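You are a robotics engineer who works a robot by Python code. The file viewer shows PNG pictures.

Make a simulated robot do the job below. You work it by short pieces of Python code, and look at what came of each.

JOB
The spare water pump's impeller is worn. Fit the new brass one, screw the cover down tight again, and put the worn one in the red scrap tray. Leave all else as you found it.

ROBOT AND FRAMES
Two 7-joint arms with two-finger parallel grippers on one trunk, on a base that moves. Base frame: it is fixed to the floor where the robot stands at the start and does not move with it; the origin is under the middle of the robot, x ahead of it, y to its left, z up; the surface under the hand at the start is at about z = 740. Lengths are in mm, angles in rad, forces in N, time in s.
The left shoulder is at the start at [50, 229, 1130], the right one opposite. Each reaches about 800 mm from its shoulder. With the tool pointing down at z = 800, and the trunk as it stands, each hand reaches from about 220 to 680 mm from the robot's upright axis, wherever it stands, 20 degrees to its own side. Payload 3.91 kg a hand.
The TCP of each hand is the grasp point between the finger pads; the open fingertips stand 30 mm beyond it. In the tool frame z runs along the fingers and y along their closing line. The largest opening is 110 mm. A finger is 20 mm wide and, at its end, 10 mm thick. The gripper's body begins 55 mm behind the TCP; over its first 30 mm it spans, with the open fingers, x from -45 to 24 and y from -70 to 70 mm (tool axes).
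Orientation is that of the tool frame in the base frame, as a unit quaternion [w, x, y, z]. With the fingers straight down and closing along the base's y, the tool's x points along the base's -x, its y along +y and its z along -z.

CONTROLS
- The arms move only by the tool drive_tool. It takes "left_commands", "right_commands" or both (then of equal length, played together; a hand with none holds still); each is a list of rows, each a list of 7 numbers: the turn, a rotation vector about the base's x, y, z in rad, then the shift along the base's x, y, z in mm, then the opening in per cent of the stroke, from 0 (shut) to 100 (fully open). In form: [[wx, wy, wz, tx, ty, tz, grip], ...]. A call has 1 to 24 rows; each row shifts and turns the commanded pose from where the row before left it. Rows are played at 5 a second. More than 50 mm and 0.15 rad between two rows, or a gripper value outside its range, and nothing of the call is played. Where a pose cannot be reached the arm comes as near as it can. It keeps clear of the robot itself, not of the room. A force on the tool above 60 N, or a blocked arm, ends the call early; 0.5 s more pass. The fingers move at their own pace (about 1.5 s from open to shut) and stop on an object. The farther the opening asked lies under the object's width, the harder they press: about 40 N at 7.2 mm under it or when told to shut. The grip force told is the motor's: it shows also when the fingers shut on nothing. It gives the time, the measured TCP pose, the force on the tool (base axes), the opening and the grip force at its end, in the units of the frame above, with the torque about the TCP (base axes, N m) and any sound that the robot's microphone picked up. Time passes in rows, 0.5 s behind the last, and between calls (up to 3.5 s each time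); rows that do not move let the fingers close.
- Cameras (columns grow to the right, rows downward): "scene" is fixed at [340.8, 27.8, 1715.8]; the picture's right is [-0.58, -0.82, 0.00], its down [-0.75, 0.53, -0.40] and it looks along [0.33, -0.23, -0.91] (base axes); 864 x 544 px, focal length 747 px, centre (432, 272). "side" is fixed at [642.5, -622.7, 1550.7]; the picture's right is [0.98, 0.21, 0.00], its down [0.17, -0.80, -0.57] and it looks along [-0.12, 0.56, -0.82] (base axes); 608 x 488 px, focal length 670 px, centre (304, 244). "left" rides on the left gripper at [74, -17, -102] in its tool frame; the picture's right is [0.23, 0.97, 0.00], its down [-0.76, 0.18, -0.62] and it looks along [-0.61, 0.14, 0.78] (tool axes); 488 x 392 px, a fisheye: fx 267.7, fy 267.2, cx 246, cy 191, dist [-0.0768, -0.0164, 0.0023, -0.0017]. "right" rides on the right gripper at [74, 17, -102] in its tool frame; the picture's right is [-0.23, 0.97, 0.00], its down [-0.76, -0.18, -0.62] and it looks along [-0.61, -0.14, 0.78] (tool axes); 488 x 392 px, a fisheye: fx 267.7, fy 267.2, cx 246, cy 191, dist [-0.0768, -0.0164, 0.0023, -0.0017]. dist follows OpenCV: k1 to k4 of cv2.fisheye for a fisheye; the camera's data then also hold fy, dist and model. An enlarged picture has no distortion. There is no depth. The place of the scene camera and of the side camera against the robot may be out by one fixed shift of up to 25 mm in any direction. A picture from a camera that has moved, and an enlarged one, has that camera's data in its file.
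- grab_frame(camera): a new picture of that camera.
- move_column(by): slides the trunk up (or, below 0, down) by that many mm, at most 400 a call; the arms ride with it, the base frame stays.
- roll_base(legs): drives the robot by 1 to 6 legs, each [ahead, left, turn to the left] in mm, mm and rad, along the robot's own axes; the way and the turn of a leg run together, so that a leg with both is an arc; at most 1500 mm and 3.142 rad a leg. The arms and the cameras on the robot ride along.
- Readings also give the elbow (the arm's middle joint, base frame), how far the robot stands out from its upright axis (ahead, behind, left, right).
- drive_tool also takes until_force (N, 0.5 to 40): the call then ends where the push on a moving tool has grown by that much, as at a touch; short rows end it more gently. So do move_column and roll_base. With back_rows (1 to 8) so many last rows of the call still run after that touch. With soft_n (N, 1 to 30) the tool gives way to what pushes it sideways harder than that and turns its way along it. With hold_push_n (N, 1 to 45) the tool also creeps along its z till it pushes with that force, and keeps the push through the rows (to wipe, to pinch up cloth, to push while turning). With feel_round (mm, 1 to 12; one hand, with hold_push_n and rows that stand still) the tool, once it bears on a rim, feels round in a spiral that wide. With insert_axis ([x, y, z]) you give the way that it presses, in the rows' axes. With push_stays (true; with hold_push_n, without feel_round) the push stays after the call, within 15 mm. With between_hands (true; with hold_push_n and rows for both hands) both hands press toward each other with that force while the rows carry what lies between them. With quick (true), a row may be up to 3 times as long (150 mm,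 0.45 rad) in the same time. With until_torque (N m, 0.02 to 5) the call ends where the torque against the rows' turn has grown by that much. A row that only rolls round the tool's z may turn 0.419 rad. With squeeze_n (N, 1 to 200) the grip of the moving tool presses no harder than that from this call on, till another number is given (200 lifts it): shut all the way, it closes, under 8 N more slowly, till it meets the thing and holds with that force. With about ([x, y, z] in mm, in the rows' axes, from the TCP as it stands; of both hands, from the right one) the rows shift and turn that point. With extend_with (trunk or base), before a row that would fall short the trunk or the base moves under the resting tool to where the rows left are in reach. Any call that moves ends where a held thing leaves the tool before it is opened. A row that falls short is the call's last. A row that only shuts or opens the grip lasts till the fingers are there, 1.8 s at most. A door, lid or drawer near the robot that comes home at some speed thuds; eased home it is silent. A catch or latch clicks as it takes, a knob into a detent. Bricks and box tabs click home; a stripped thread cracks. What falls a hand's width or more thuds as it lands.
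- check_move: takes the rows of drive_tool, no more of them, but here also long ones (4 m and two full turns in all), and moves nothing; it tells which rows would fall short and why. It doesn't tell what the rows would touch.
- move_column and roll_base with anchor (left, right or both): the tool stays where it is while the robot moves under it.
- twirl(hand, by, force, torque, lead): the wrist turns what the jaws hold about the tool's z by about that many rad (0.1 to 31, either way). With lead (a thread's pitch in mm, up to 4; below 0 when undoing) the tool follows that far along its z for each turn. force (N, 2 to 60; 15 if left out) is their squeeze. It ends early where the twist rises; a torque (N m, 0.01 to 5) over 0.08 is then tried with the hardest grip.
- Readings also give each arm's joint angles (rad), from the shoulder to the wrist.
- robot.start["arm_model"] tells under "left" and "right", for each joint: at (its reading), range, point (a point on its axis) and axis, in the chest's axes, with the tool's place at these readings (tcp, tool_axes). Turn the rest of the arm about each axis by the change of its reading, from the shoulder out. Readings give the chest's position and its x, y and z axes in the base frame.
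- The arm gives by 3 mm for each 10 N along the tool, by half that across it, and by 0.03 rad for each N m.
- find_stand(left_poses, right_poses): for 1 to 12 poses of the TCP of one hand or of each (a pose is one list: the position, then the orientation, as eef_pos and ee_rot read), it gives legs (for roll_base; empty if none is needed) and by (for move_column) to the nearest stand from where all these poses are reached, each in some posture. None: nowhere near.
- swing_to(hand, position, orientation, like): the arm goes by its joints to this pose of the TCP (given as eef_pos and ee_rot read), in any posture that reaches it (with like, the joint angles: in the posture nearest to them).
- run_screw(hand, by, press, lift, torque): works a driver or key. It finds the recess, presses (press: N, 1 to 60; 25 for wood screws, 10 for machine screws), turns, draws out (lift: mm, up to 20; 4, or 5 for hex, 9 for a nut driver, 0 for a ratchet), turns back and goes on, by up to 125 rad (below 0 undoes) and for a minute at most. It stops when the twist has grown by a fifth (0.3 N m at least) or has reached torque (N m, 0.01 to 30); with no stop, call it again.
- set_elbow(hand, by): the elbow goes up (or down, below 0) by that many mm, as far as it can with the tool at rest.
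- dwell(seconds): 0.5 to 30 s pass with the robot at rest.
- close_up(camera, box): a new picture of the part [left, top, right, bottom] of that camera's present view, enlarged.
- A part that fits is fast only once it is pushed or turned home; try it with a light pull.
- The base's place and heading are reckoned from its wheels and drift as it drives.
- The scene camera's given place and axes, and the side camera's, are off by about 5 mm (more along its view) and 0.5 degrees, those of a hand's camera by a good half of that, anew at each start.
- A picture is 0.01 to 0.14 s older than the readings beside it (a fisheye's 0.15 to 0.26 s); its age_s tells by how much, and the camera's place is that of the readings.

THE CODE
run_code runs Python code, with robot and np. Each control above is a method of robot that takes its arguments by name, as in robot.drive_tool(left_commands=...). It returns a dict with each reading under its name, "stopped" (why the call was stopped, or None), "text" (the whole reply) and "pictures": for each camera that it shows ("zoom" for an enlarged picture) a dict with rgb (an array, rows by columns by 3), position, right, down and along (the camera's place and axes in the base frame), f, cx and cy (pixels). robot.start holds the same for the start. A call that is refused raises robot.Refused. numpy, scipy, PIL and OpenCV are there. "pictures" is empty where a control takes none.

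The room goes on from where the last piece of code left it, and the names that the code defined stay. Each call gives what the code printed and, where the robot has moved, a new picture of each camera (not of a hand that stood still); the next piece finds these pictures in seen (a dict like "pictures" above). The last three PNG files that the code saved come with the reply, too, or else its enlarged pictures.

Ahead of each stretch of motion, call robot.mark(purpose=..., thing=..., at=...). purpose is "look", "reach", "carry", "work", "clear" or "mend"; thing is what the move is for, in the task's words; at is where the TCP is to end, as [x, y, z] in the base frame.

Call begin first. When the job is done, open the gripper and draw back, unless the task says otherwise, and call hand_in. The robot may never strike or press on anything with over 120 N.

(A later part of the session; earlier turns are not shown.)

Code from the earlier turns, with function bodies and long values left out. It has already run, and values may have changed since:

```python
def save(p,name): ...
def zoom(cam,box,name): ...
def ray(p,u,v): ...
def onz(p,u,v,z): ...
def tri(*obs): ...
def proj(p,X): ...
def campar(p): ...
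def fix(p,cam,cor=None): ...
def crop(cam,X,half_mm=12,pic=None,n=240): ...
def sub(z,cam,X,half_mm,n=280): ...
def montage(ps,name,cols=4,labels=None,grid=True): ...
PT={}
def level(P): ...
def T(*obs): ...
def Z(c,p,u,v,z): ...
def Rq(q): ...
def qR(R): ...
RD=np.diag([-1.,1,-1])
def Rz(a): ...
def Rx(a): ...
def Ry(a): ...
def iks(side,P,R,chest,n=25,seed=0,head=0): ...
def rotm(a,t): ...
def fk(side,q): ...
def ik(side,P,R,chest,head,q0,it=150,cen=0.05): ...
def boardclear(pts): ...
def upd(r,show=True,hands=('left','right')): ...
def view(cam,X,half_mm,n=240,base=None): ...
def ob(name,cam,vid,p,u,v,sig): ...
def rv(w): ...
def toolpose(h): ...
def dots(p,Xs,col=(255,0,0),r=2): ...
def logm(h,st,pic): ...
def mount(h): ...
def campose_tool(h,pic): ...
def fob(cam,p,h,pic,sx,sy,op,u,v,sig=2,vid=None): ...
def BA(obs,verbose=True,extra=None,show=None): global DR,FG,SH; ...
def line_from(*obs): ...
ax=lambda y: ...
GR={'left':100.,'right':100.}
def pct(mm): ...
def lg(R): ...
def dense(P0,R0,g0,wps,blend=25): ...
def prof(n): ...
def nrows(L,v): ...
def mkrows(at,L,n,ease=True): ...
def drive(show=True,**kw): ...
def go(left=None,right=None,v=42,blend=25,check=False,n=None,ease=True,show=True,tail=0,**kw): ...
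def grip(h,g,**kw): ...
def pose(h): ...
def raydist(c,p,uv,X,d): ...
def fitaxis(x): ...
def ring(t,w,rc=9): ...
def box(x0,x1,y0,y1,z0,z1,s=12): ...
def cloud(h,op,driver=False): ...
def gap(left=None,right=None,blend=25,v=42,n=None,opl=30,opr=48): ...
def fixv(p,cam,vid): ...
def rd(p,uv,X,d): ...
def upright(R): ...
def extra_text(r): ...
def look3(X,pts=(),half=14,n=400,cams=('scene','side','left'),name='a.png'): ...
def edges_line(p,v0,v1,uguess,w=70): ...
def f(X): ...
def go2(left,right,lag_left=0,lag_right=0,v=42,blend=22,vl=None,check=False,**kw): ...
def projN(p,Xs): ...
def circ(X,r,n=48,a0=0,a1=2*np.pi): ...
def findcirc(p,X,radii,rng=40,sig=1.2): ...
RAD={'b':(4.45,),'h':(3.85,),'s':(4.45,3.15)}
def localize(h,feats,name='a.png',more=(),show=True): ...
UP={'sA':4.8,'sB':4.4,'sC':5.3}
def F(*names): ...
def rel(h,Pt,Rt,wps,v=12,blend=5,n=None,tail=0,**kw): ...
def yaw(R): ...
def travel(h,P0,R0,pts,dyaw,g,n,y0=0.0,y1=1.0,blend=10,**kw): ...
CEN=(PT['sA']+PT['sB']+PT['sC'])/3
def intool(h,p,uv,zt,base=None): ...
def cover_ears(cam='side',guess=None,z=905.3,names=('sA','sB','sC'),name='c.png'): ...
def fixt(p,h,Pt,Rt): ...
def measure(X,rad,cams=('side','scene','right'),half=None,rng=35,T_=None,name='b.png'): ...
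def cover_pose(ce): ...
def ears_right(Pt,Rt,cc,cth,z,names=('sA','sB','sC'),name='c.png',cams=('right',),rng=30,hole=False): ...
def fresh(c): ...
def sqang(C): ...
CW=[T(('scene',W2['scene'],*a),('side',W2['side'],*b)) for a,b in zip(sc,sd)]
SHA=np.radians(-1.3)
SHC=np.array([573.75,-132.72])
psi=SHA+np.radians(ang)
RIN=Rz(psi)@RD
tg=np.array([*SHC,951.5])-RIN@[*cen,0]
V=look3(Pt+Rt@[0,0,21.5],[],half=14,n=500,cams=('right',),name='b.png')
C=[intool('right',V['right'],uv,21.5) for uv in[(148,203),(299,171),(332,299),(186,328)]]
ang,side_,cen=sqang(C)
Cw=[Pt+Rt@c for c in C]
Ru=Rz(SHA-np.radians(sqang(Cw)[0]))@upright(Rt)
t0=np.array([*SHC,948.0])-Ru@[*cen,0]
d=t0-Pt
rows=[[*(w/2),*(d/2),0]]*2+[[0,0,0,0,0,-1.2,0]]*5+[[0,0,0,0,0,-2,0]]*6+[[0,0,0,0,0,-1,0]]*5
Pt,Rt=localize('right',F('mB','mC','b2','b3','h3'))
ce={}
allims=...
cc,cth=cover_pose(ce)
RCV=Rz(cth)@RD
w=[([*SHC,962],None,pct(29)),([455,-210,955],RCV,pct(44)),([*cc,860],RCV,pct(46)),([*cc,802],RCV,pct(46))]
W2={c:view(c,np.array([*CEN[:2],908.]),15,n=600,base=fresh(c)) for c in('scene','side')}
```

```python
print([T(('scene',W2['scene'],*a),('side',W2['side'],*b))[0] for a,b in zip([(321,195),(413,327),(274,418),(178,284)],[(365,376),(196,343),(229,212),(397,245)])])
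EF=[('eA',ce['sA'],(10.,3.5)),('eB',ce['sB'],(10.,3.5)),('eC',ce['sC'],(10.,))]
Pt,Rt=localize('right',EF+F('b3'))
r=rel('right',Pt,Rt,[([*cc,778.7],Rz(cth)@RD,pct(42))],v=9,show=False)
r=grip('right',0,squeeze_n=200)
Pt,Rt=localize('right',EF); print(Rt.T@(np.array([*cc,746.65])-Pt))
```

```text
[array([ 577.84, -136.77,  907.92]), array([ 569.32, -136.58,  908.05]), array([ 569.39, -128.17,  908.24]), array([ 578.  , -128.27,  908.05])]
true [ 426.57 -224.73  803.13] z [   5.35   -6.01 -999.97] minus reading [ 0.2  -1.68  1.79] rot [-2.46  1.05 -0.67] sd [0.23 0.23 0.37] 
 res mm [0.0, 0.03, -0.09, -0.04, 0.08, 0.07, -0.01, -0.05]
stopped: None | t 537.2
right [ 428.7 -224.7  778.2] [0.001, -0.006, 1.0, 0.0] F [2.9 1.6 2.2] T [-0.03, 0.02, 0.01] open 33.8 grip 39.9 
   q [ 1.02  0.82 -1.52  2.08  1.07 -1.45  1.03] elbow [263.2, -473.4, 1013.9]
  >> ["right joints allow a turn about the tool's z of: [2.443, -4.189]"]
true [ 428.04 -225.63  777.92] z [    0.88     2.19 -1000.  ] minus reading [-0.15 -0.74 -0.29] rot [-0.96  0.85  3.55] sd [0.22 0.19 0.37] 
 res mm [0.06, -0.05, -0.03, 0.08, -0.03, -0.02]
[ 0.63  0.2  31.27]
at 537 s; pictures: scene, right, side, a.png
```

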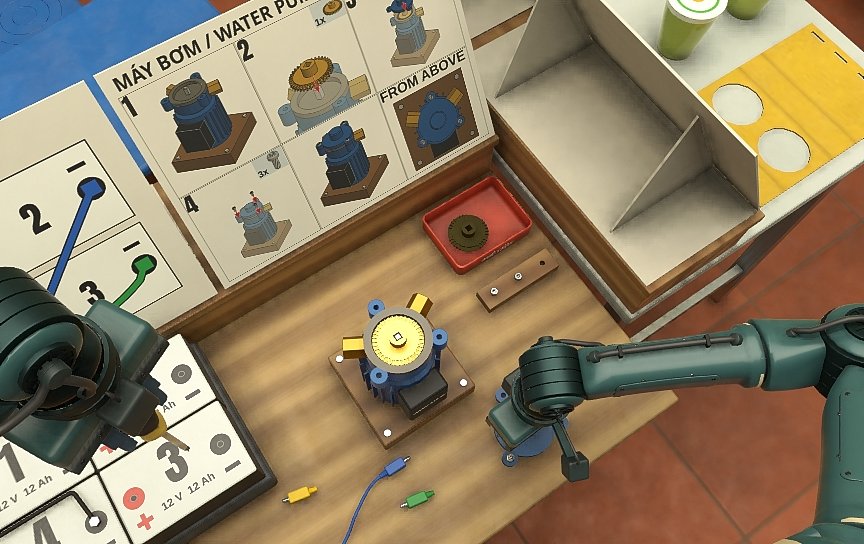

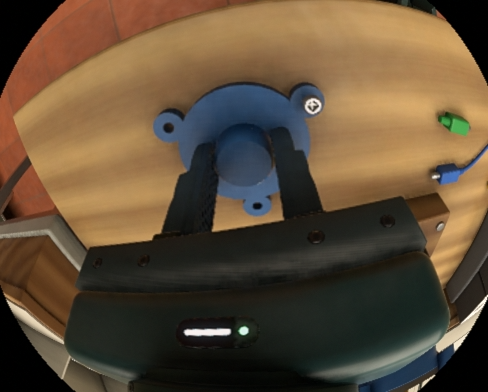

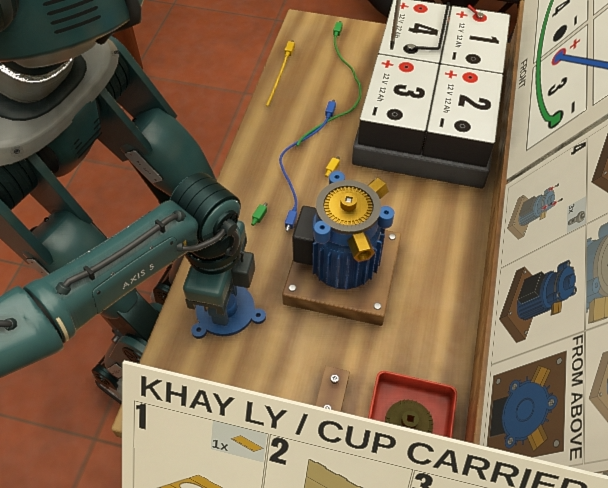

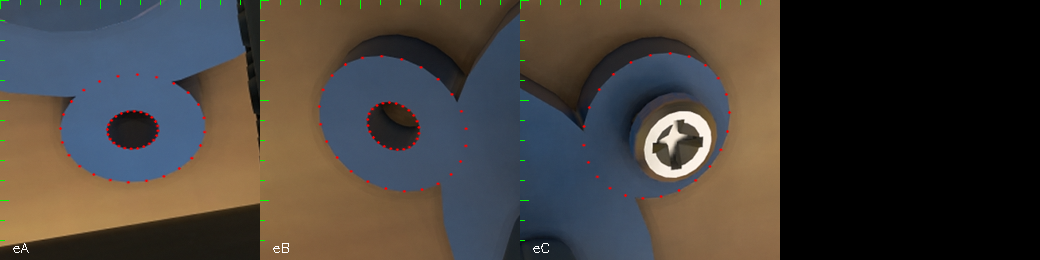

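```python
EAR_T={n:Rt.T@(ce[n]-Pt) for n in ce}; CT=np.mean(list(EAR_T.values()),0); print(EAR_T,CT)
Rcov=Rz(-cth)@upright(Rt)
tg=np.array([*CEN[:2],952.5])-Rcov@[CT[0],CT[1],0]
robot.mark(purpose='carry',thing='pump cover',at=[*CEN[:2],936.5])
w=[([428,-225,860],Rcov,0),([450,-213,975],Rcov,0),(tg+[-3,-2,22],Rcov,0),(tg,Rcov,0)]
r=go(right=w,blend=30,v=28)
Pt,Rt=localize('right',F('b2','b3','h3','sAb'))
V2=look3([*CEN[:2],912],[],half=65,n=600,cams=('right','side','left'),name='b.png')
```

```text
{'sA': array([-46.42,  -1.59,  31.33]), 'sB': array([ 25.73, -39.67,  31.17]), 'sC': array([22.58, 41.87, 31.24])} [ 0.63  0.2  31.25]
stopped: None | t 540.6
right [ 573.8 -133.3  951.6] [0.001, -0.005, 1.0, 0.001] F [-0.5  0.4 -3.6] T [-0.02, -0.02, -0.01] open 33.5 grip 40.1 
   q [ 1.47  0.33 -1.41  1.59  1.48 -1.7   0.99] elbow [394.6, -372.0, 1102.4]
  >> ["right joints allow a turn about the tool's z of: [2.094, -3.84]"]
true [ 575.07 -134.14  952.46] z [   0.78    3.12 -999.99] minus reading [ 0.75 -0.4   1.45] rot [-1.15 -0.12  1.05] sd [0.62 0.44 0.53] 
 res mm [0.0, 0.06, 0.04, -0.05, 0.01, 0.0, -0.04, -0.0]
at 541 s; pictures: scene, right, side, a.png, b.png
```

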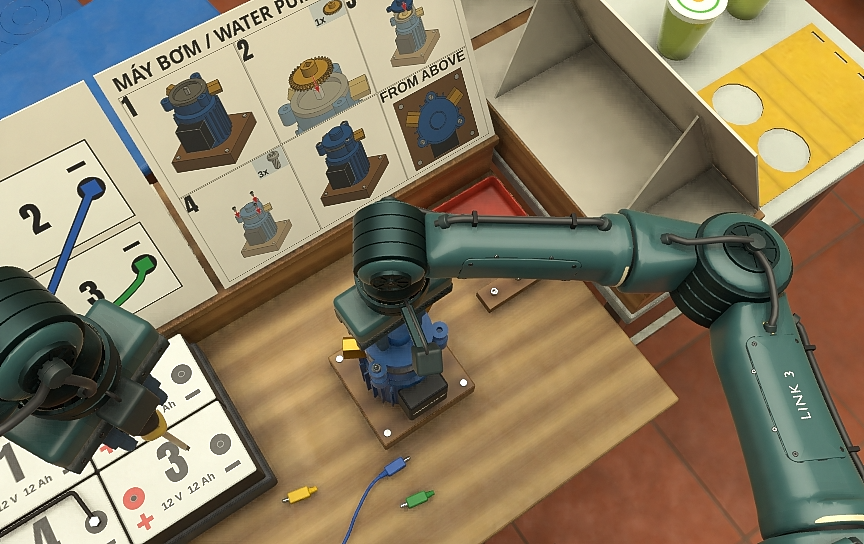

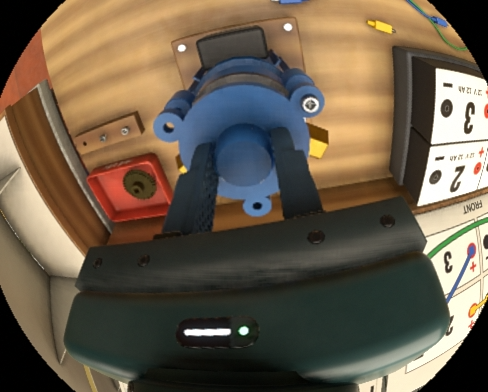

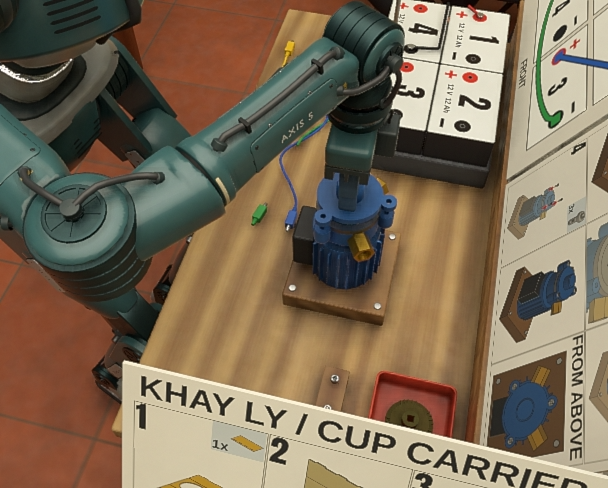

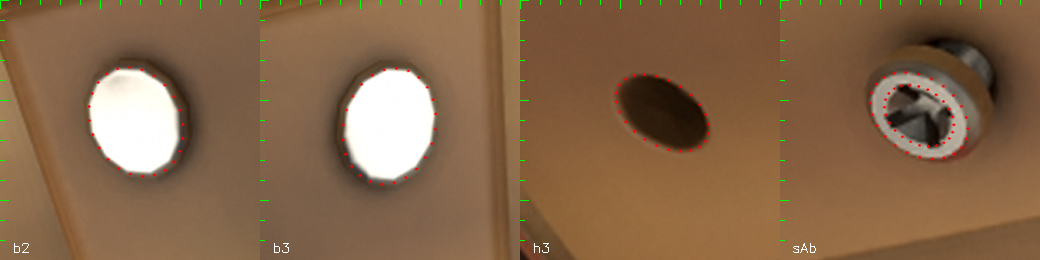

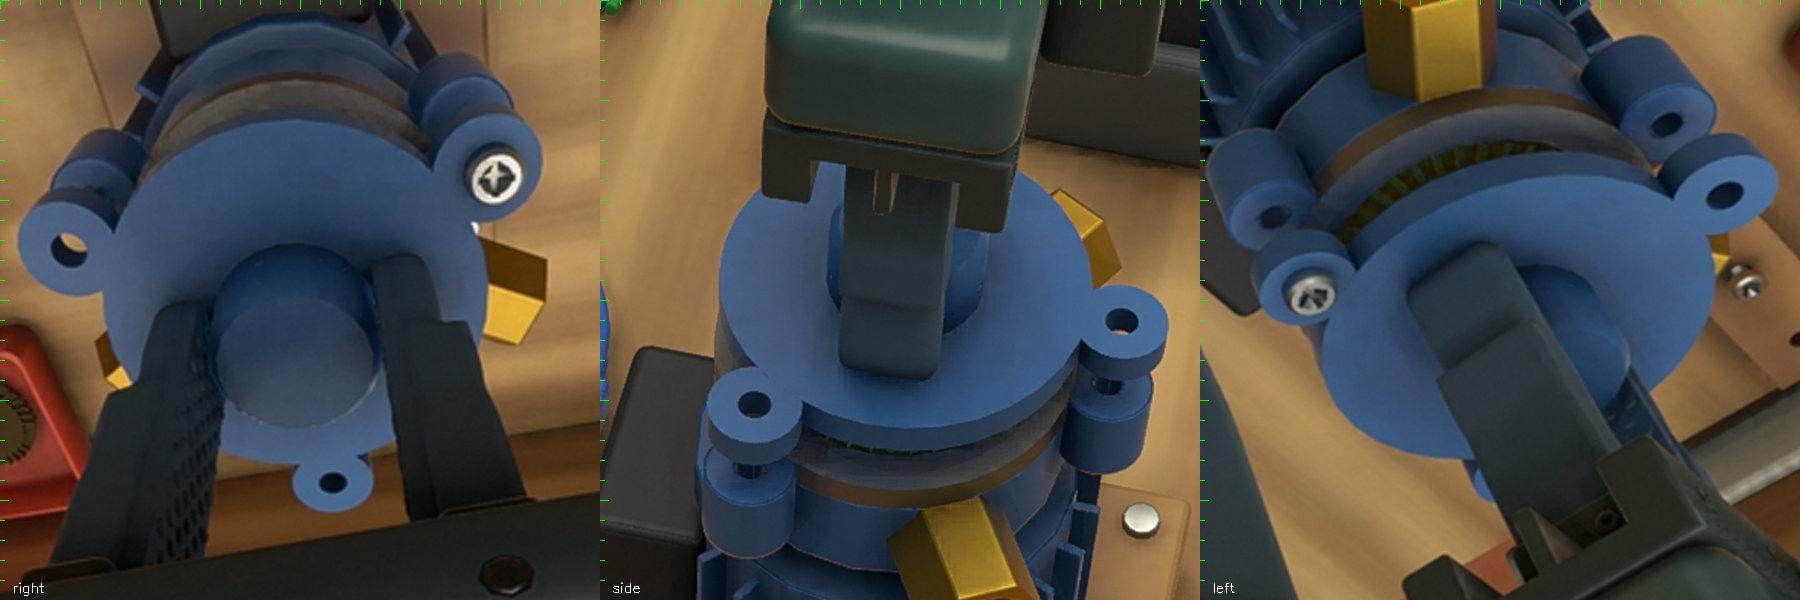

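```python
def cover_held(Pt,Rt,name='c.png'):
    out={};ims=[]
    for n,cams in(('sA',('side','right')),('sB',('side','right')),('sC',('right',))):
        X=Pt+Rt@EAR_T[n]
        o,im=measure(X,(10.,) if n=='sC' else (10.,3.5),cams,half=16,T_=(Pt,Rt)); ims+=im
        out[n]=[onz(*x,X[2]) for x in o]+([tri(*o)[0]] if len(o)>1 else []); print(n,[x-PT[n] for x in out[n]])
    X=Pt+Rt@EAR_T['sC']+[0,0,3.9]; o,im=measure(X,RAD['s'],('right',),T_=(Pt,Rt)); ims+=im; sc=onz(*o[0],X[2]); print('screw C',sc-PT['sC'])
    montage(ims,name,cols=3)
    ce={n:v[-1] for n,v in out.items()}; return cover_pose(ce),sc
(cc,cth),scC=cover_held(Pt,Rt); print(cc-CEN[:2],np.degrees(cth))
```

```text
sA [array([ 0.88, -1.66, 12.28]), array([ 0.77, -1.35, 12.28]), array([ 0.91, -1.41, 12.04])]
sB [array([ 0.74, -1.29, 12.21]), array([ 0.48, -0.95, 12.21]), array([ 0.65, -1.07, 11.88])]
sC [array([ 0.78, -0.97, 12.38])]
screw C [ 1.16 -0.24 16.28]
[ 0.78 -1.15] -0.19932923345383124
at 541 s; pictures: c.png
```

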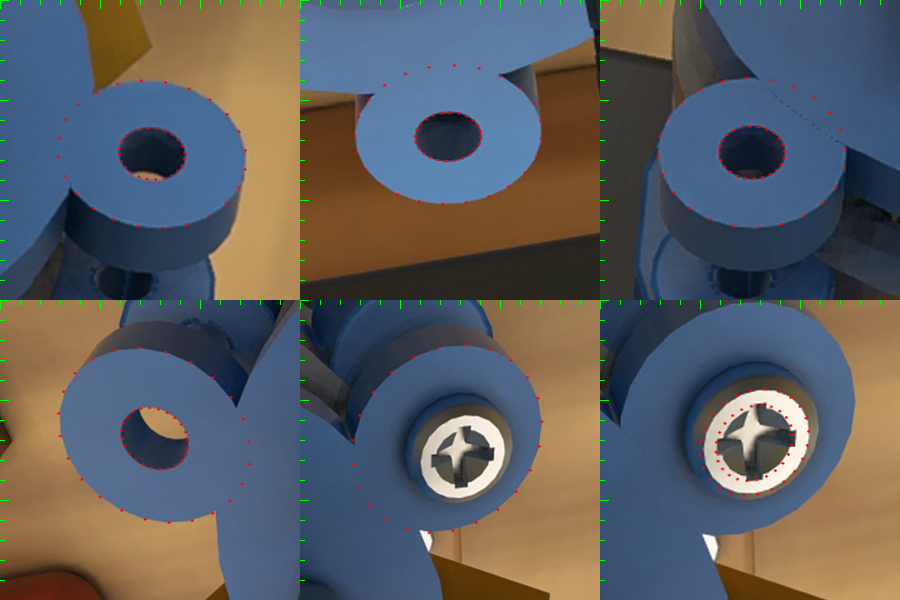

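```python
d=np.array([*(CEN[:2]-cc),-9.0])+[-0.1,-0.2,0]
rows=[[0,0,-cth*k,*(d*k),0] for k in(0.25,0.35,0.25,0.15)]
r=drive(right_commands=[list(map(float,x)) for x in rows]+[[0,0,0,0,0,0,0]],until_force=6)
Pt,Rt=localize('right',F('b2','b3','h3','sAb'))
(cc,cth),scC=cover_held(Pt,Rt); print(cc-CEN[:2],np.degrees(cth))
```

```text
stopped: None | t 541.9
right [ 574.7 -133.   941.8] [0.0, -0.005, 1.0, 0.001] F [ 0.1 -0.5 -3.9] T [0.0, 0.05, -0.02] open 33.5 grip 39.6 
   q [ 1.45  0.33 -1.42  1.59  1.46 -1.68  0.99] elbow [395.9, -372.2, 1099.4]
  >> ["right joints allow a turn about the tool's z of: [2.094, -3.84]"]
true [ 574.74 -133.46  942.38] z [   0.52    4.05 -999.99] minus reading [-0.11 -0.45  0.66] rot [-0.48  0.39 -2.62] sd [0.59 0.41 0.51] 
 res mm [0.01, 0.03, 0.03, 0.0, 0.04, 0.02, -0.1, -0.04]
sA [array([ 0.42, -0.28,  2.18]), array([ 0.43, -0.66,  2.18]), array([ 0.35, -0.57,  2.4 ])]
sB [array([0.18, 0.01, 2.1 ]), array([ 0.09, -0.24,  2.1 ]), array([ 0.12, -0.15,  2.25])]
sC [array([ 0.44, -0.24,  2.34])]
screw C [ 0.29 -0.07  6.24]
[ 0.3  -0.32] -0.2604745494334663
at 542 s; pictures: scene, right, side, a.png, c.png
```

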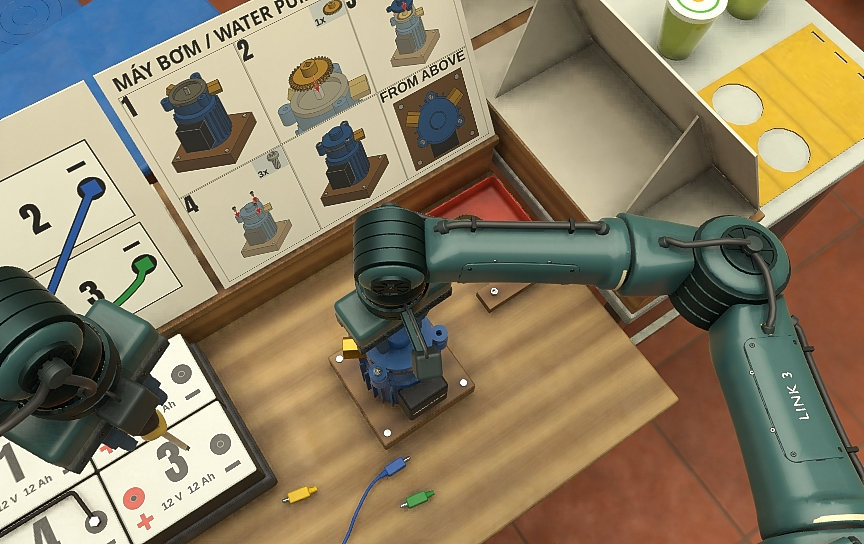

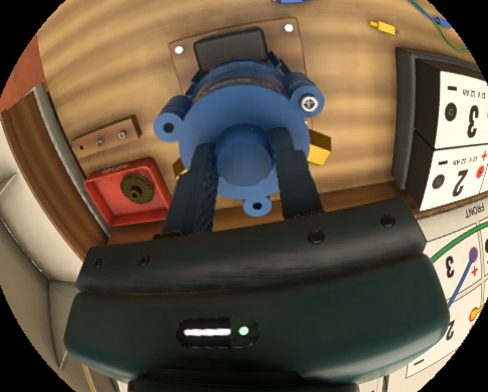

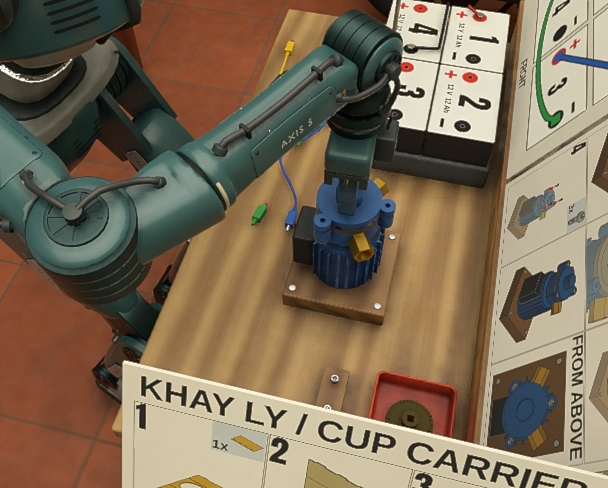

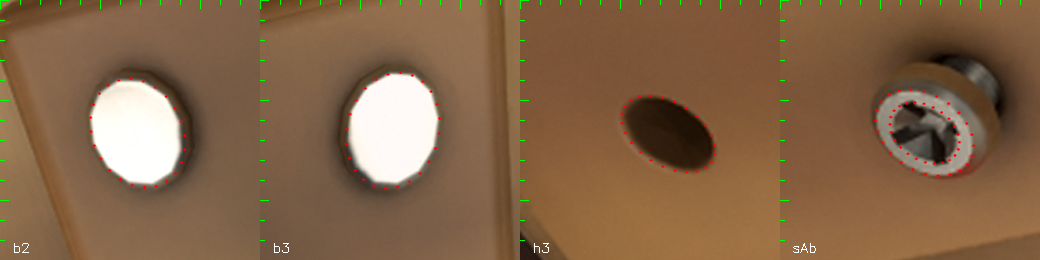

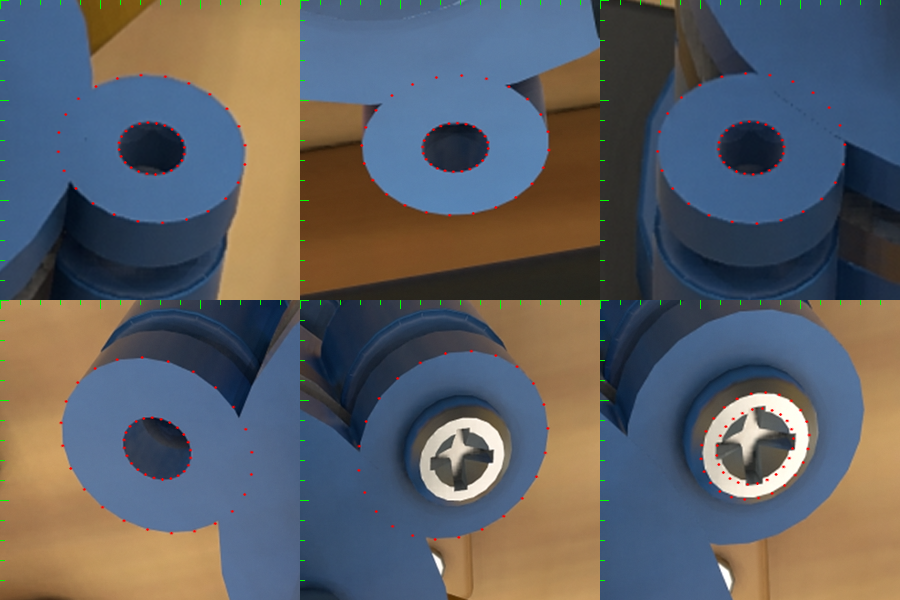

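```python
d=np.array([*(CEN[:2]-cc),-1.0])
rows=[[0,0,-cth,*d,0]]+[[0,0,0,0,0,-1.3,0]]*9
r=drive(right_commands=[list(map(float,x)) for x in rows],until_force=7)
Pt,Rt=localize('right',F('b2','b3','h3','sAb'))
(cc,cth),scC=cover_held(Pt,Rt); print(cc-CEN[:2],np.degrees(cth))
```

```text
stopped: stopped in row 10 (right hand): the force on the tool changed by as much as was asked; the commanded pose now lies on the row's line, as far along as the tool got | t 544.3
right [ 572.8 -132.7  936.1] [0.002, -0.009, 1.0, 0.001] F [ 0.2  0.7 -1.5] T [-0.04, 0.02, -0.01] open 33.1 grip 40.6 
   q [ 1.44  0.34 -1.42  1.59  1.45 -1.68  0.98] elbow [393.0, -374.4, 1094.4]
  >> ["right joints allow a turn about the tool's z of: [2.094, -3.84]", "stopped in row 10 (right hand): the force on the tool changed by as much as was asked; the commanded pose now lies on the row's line, as far along as the tool got"]
true [ 573.67 -132.99  936.43] z [    0.77     1.8  -1000.  ] minus reading [ 1.15 -0.61  0.21] rot [-1.31 -1.66 -2.33] sd [0.62 0.4  0.5 ] 
 res mm [0.05, 0.04, 0.0, 0.01, 0.03, 0.03, -0.1, -0.07]
sA [array([-0.83,  0.36, -3.76]), array([-0.7 ,  0.01, -3.76]), array([-0.87,  0.08, -3.5 ])]
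sB [array([-0.83,  0.27, -3.78]), array([-0.68, -0.04, -3.78]), array([-0.79,  0.07, -3.5 ])]
sC [array([-1.05,  0.1 , -3.72])]
screw C [2.12 0.57 0.18]
[-0.9   0.08] 0.09134443306869262
at 544 s; pictures: scene, right, side, a.png, c.png
```

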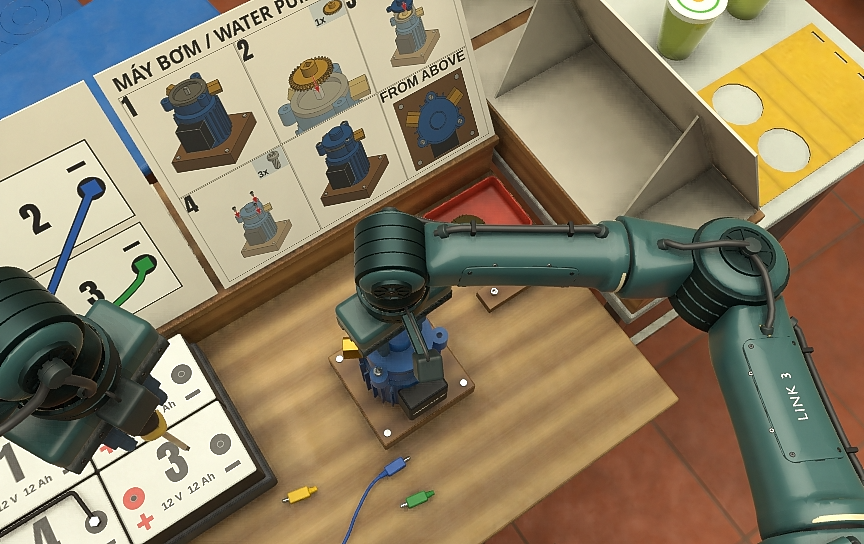

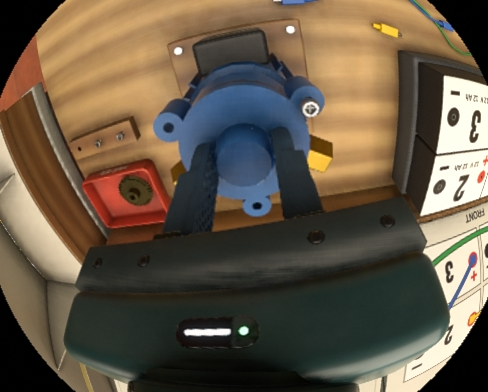

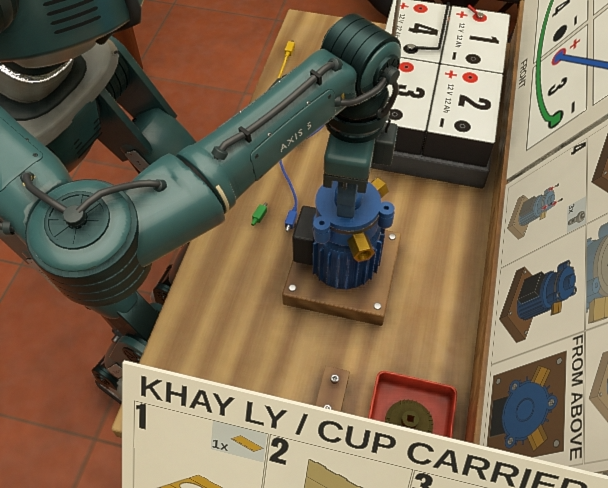

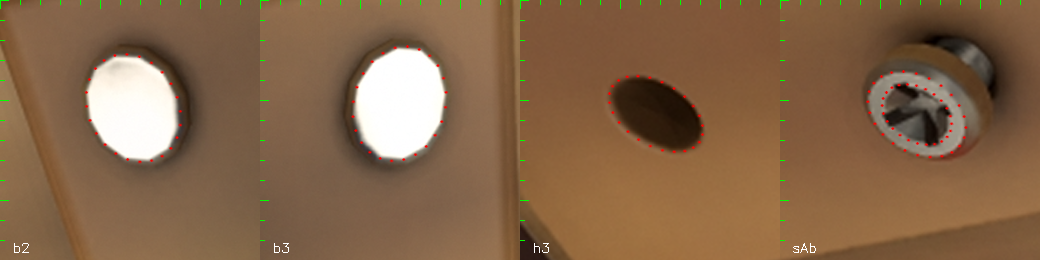

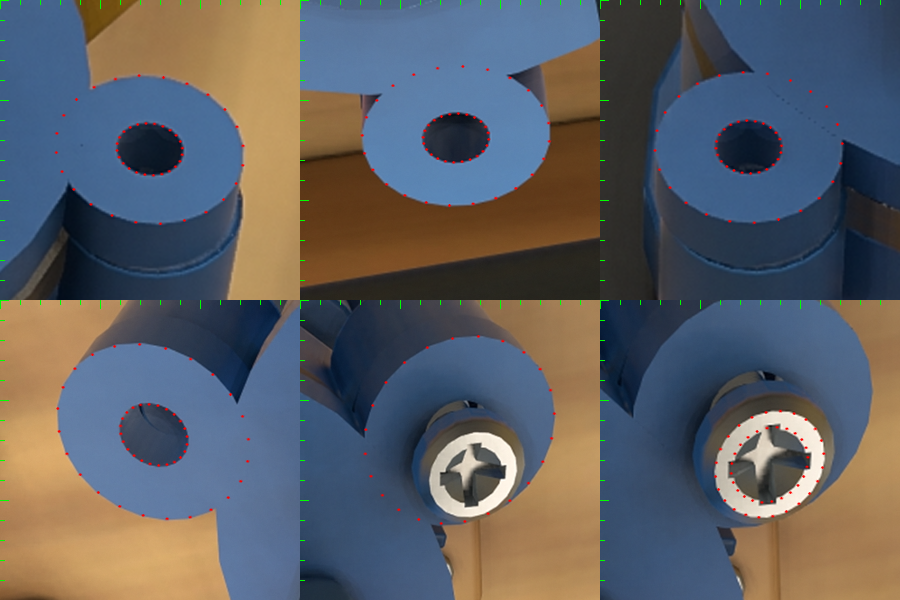

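```python
r=drive(right_commands=[[0,0,0,0.9,-0.1,-0.2,0],[0,0,0,0,0,0,0]])
Pt,Rt=localize('right',F('b2','b3','h3','sAb'))
(cc,cth),scC=cover_held(Pt,Rt); print(cc-CEN[:2],np.degrees(cth))
```

```text
stopped: None | t 544.8
right [ 573.4 -133.7  936.3] [0.001, -0.009, 1.0, 0.001] F [-0.3  0.6 -3. ] T [-0.04, -0.01, -0.04] open 33.1 grip 39.9 
   q [ 1.44  0.34 -1.42  1.59  1.45 -1.68  0.98] elbow [393.0, -374.4, 1094.4]
  >> ["right joints allow a turn about the tool's z of: [2.094, -3.84]"]
true [ 574.1  -133.53  936.62] z [    0.38     2.65 -1000.  ] minus reading [0.46 0.51 0.36] rot [-0.19 -0.43  0.56] sd [0.58 0.4  0.5 ] 
 res mm [0.06, 0.08, 0.0, -0.06, 0.01, 0.02, -0.06, -0.04]
sA [array([ 0.06, -0.57, -3.59]), array([-0.29, -0.48, -3.59]), array([ 0.  , -0.46, -3.82])]
sB [array([ 0.05, -0.6 , -3.61]), array([-0.26, -0.57, -3.61]), array([-0.09, -0.58, -3.73])]
sC [array([-0.48, -0.54, -3.48])]
screw C [2.   0.51 0.42]
[-0.19 -0.53] 0.17887561134054752
at 545 s; pictures: scene, side, a.png, c.png
```

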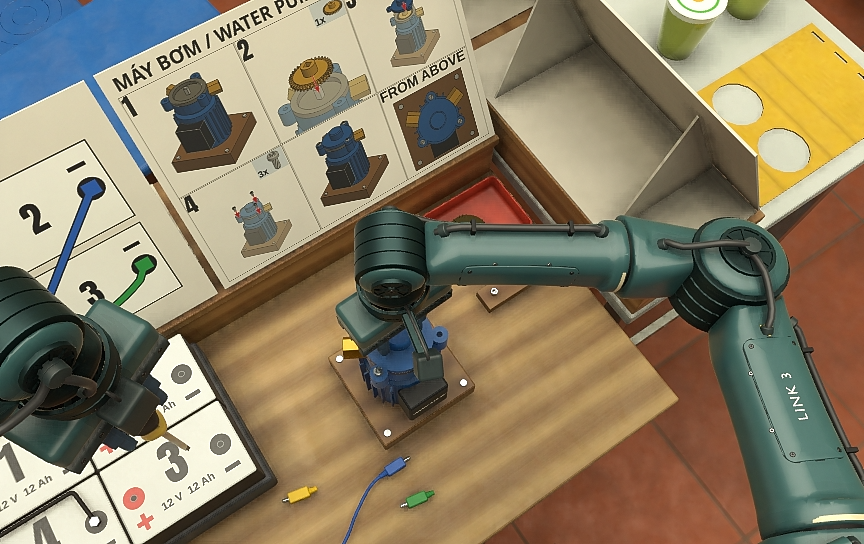

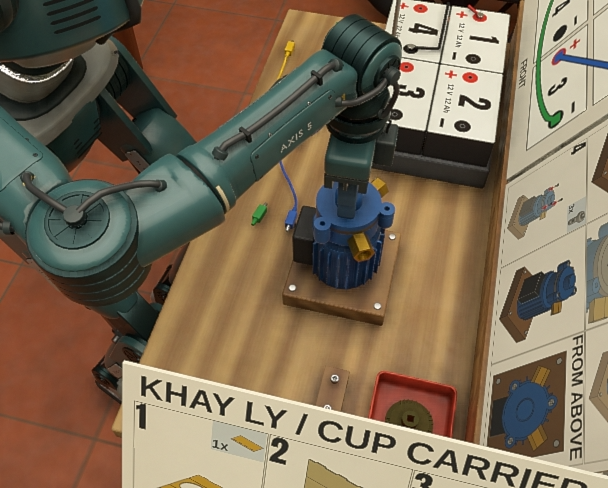

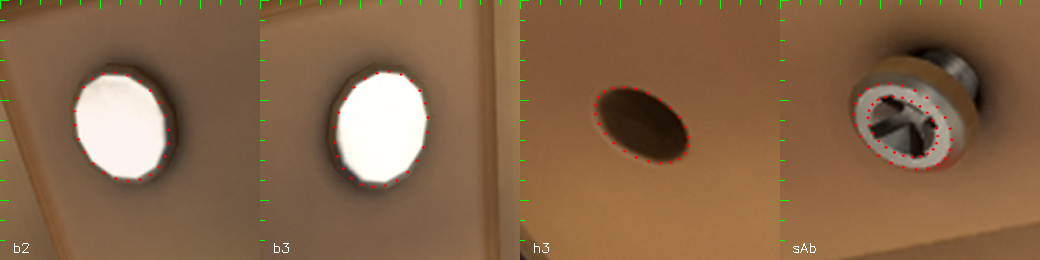

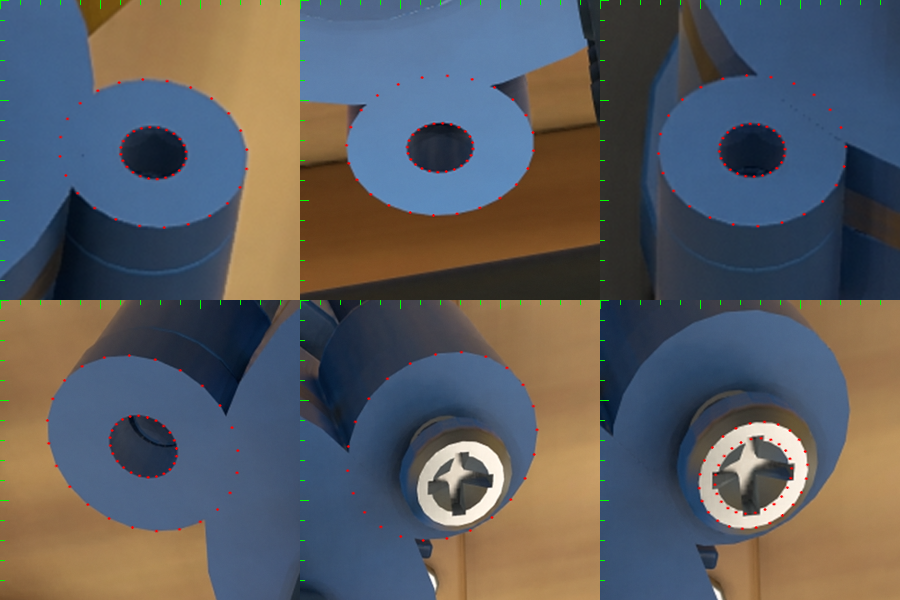

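```python
import inspect
print(pose('right'),pose('left'),GR)
print({k:np.round(v,1) for k,v in PT.items()})
```

```text
(array([ 573.65, -134.05,  936.25]), array([[-1.  , -0.02,  0.  ],
       [-0.02,  1.  ,  0.  ],
       [-0.  ,  0.  , -1.  ]])) (array([ 588.33,  115.14, 1105.15]), array([[ 0.89,  0.46,  0.  ],
       [ 0.46, -0.89,  0.  ],
       [ 0.  , -0.  , -1.  ]])) {'left': 0.0, 'right': 0}
{'b1': array([633.5, -76.4, 771.2]), 'b2': array([ 514.3, -189.6,  771.2]), 'b3': array([517.4, -73.3, 771.2]), 'b4': array([ 630.3, -192.7,  771.3]), 'h1': array([ 594.5, -301.9,  754.6]), 'h2': array([ 593.3, -344. ,  754.6]), 'h3': array([ 592.2, -385.9,  754.6]), 'hh': array([ 407.5, -118.4,  770.1]), 'imp': array([ 476.2, -324.2,  757. ]), 'sA': array([ 620.9, -134. ,  908.9]), 'sB': array([ 549.2, -172.9,  908.9]), 'sC': array([551.5, -91.5, 909. ]), 'tip': array([ 393.4, -308.3,  743.7]), 'sAb': array([ 594.5, -301.9,  763.9]), 'sBb': array([ 593.3, -344. ,  763.9]), 'mA': array([ 621. , -133.9,  897. ]), 'mB': array([ 549.1, -172.8,  897. ]), 'mC': array([551.5, -91.4, 897. ])}
at 545 s; pictures: none, as the robot has not moved
```

```python
print(RAD,UP)
save(fresh('scene'),'a.png');save(fresh('side'),'b.png');save(fresh('right'),'c.png')
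```

```text
{'b': (4.45,), 'h': (3.85,), 's': (4.45, 3.15), 'm': (3.0, 10.0, 9.5)} {'sA': 5.35, 'sB': 5.35, 'sC': 5.35}
at 545 s; pictures: a.png, b.png, c.png
```

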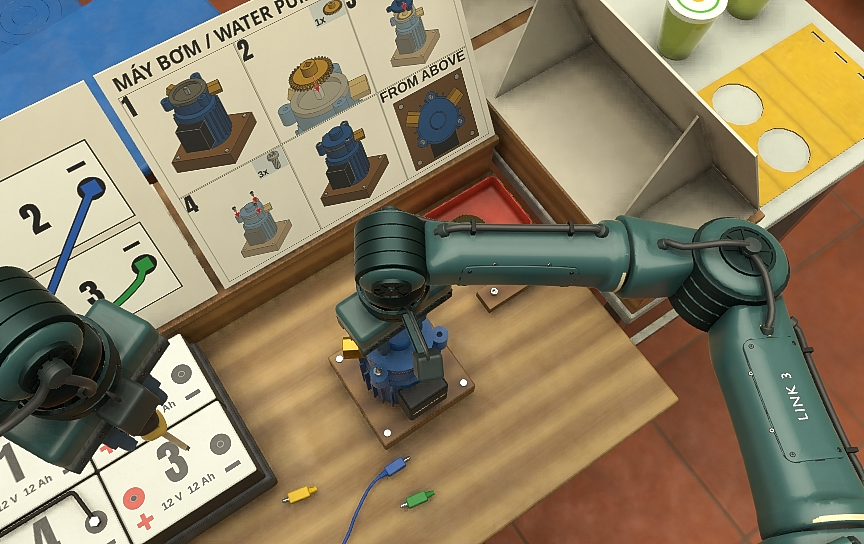

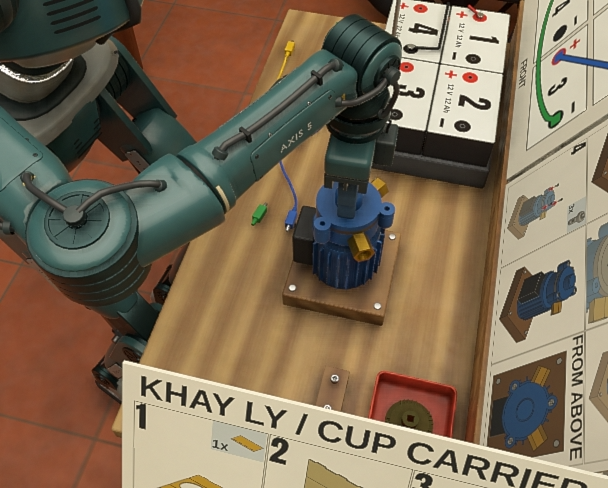

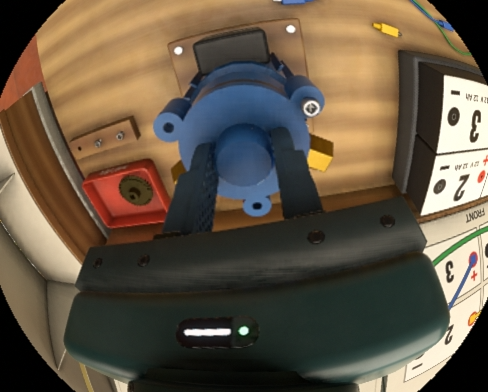

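```python
P,R=pose('right')
robot.mark(purpose='clear',thing='pump cover',at=[float(P[0]),float(P[1]),975.])
r=drive(right_commands=[[0,0,0,0,0,-0.6,pct(43)]]*1+[[0,0,0,0,0,0,pct(43)]]*3)
P,R=pose('right')
Rh1=Rz(0.2)@RD
wps=[(P+[0,0,42],R,pct(43)),((590,-285,975),Rh1,pct(19)),((594.5,-301.9,880),Rh1,pct(19)),((594.5,-301.9,803),Rh1,pct(19))]
go(right=wps,check=True,blend=20)
# port end
for c in('side','scene'):
    pass
p=fresh('side'); print(onz(fix(p,'side'),364,256,875),onz(fix(p,'side'),364,256,885))
```

```text
stopped: None | t 546.0
right [ 573.4 -133.2  936.1] [0.002, -0.009, 1.0, 0.001] F [0.2 1.5 2.7] T [-0.03, 0.0, -0.01] open 42.6 grip 0.0 
   q [ 1.44  0.33 -1.42  1.59  1.45 -1.68  0.98] elbow [398.8, -372.5, 1096.3]
  >> ["right joints allow a turn about the tool's z of: [2.094, -3.84]"]
11 rows: every row is in reach
[ 604.15 -188.28  875.  ] [ 604.55 -195.02  885.  ]
at 546 s; pictures: scene, right, side
```

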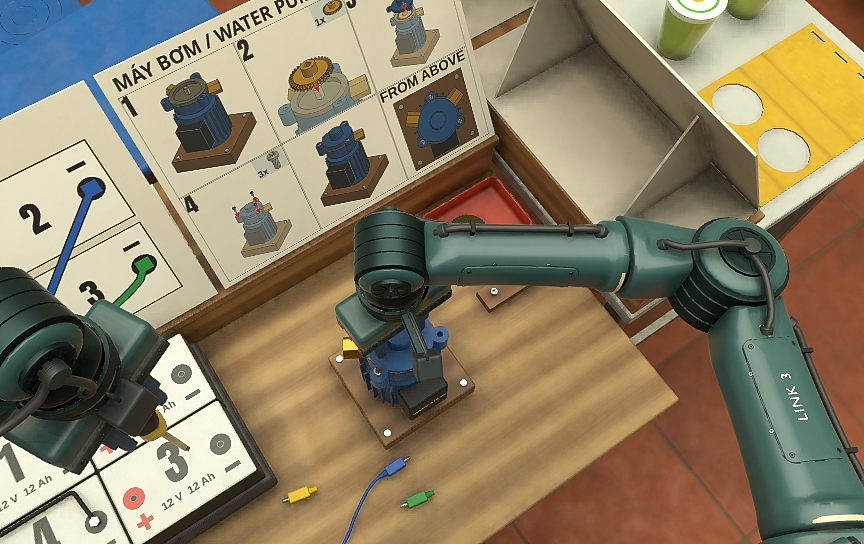

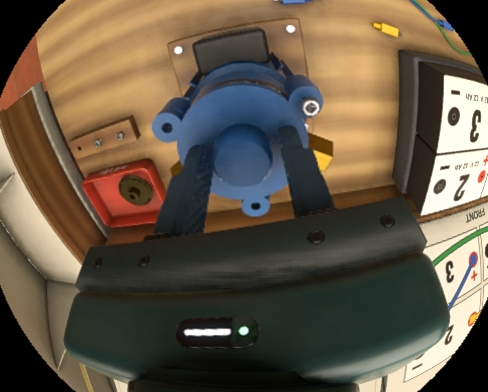

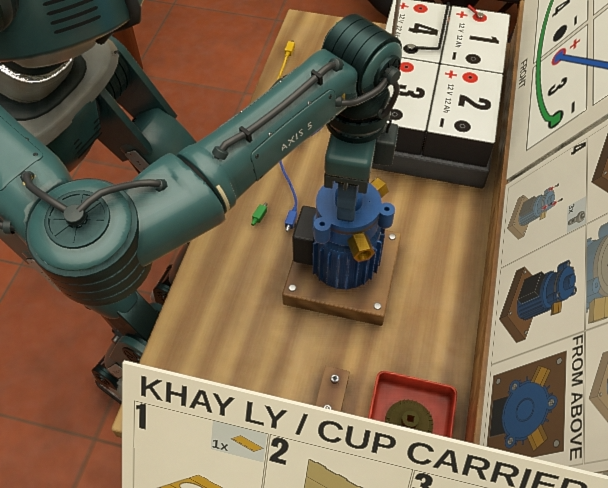

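```python
robot.mark(purpose='reach',thing='cover screw',at=[594.5,-301.9,787.5])
wps=[(P+[0,0,46],R,pct(43)),((592,-290,975),Rh1,pct(19)),((594.5,-301.9,880),Rh1,pct(19)),((594.5,-301.9,802),Rh1,pct(19))]
r=go(right=wps,blend=20,n=13)
Pt,Rt=localize('right',F('b2','h3','sAb','sBb'))
print(cover_ears('side',('sA','sB'),z=905))
```

```text
stopped: None | t 549.1
right [ 593.1 -302.5  800.3] [-0.004, -0.099, 0.995, 0.003] F [0.3 0.  0.1] T [0.02, 0.0, 0.02] open 19.8 grip 0.1 
   q [ 1.21  0.6  -1.47  1.37  1.31 -1.42  0.33] elbow [331.5, -432.6, 1040.2]
  >> ["right joints allow a turn about the tool's z of: [3.665, -3.316]"]
true [ 594.58 -302.9   799.59] z [  -6.74    5.85 -999.96] minus reading [ 1.2  -0.92 -0.58] rot [ 0.67 -0.   -2.44] sd [0.22 0.26 0.24] 
 res mm [0.01, 0.05, 0.13, -0.03, 0.16, -0.1, -1.14, 0.08]
Traceback (most recent call last):
  File "code107", line 5, in <module>
    print(cover_ears('side',('sA','sB'),z=905))
          ~~~~~~~~~~^^^^^^^^^^^^^^^^^^^^^^^^^^
  File "code68", line 13, in cover_ears
    X=np.array([*(guess or PT)[n][:2],z]); p=view(cam,X,16,n=320,base=base); uv,q=findcirc(p,X,(10.0,),rng=30); ims.append(q); out[n]=onz(fix(p,cam),*uv,z)
                 ~~~~~~~~~~~~~^^^
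TypeError: tuple indices must be integers or slices, not str
at 549 s; pictures: scene, right, side, a.png
```

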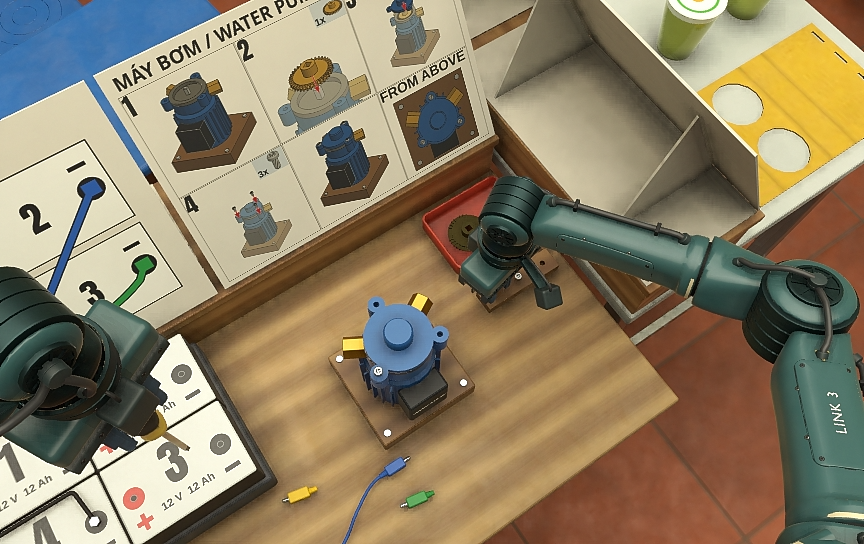

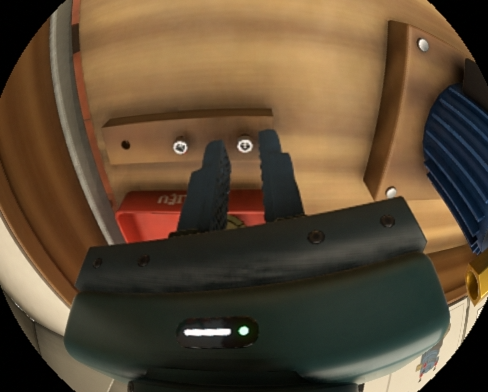

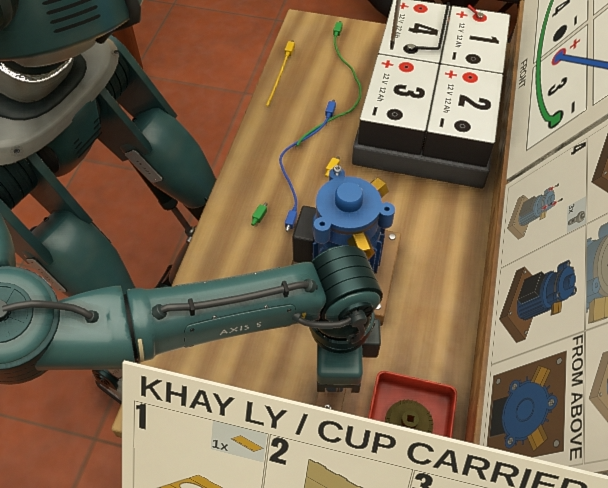

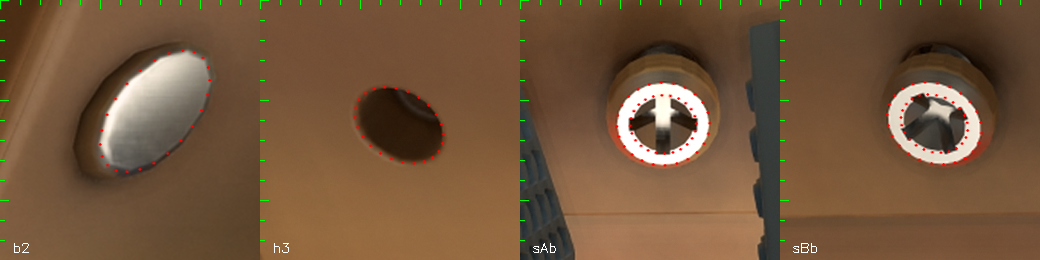

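```python
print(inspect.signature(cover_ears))
eS=cover_ears('side',names=('sA','sB'),z=905,name='b.png'); eC=cover_ears('scene',names=('sA','sB','sC'),z=905,name='c.png')
for k in eC: print(k,eS.get(k,np.full(3,np.nan))-PT[k],eC[k]-PT[k])
Rg=upright(Rt)
r=rel('right',Pt,Rt,[((594.5,-301.9,793),Rg,pct(19)),((594.5,-301.9,787.5),Rg,pct(19))],n=4,until_force=4)
Pt,Rt=localize('right',F('b2','h3','sAb'))
```

```text
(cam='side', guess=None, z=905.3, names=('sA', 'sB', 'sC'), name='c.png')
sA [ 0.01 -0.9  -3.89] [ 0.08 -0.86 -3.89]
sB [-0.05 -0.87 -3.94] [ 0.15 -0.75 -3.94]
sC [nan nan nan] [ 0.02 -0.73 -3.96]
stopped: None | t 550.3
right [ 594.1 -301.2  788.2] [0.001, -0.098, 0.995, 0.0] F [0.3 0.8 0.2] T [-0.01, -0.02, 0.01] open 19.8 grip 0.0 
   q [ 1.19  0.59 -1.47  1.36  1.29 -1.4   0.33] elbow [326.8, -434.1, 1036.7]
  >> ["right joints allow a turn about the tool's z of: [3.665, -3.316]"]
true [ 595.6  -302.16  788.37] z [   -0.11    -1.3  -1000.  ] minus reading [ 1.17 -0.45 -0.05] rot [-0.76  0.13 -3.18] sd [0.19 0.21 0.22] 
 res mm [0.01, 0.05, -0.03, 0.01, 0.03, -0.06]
at 550 s; pictures: scene, right, side, b.png, c.png, a.png
```

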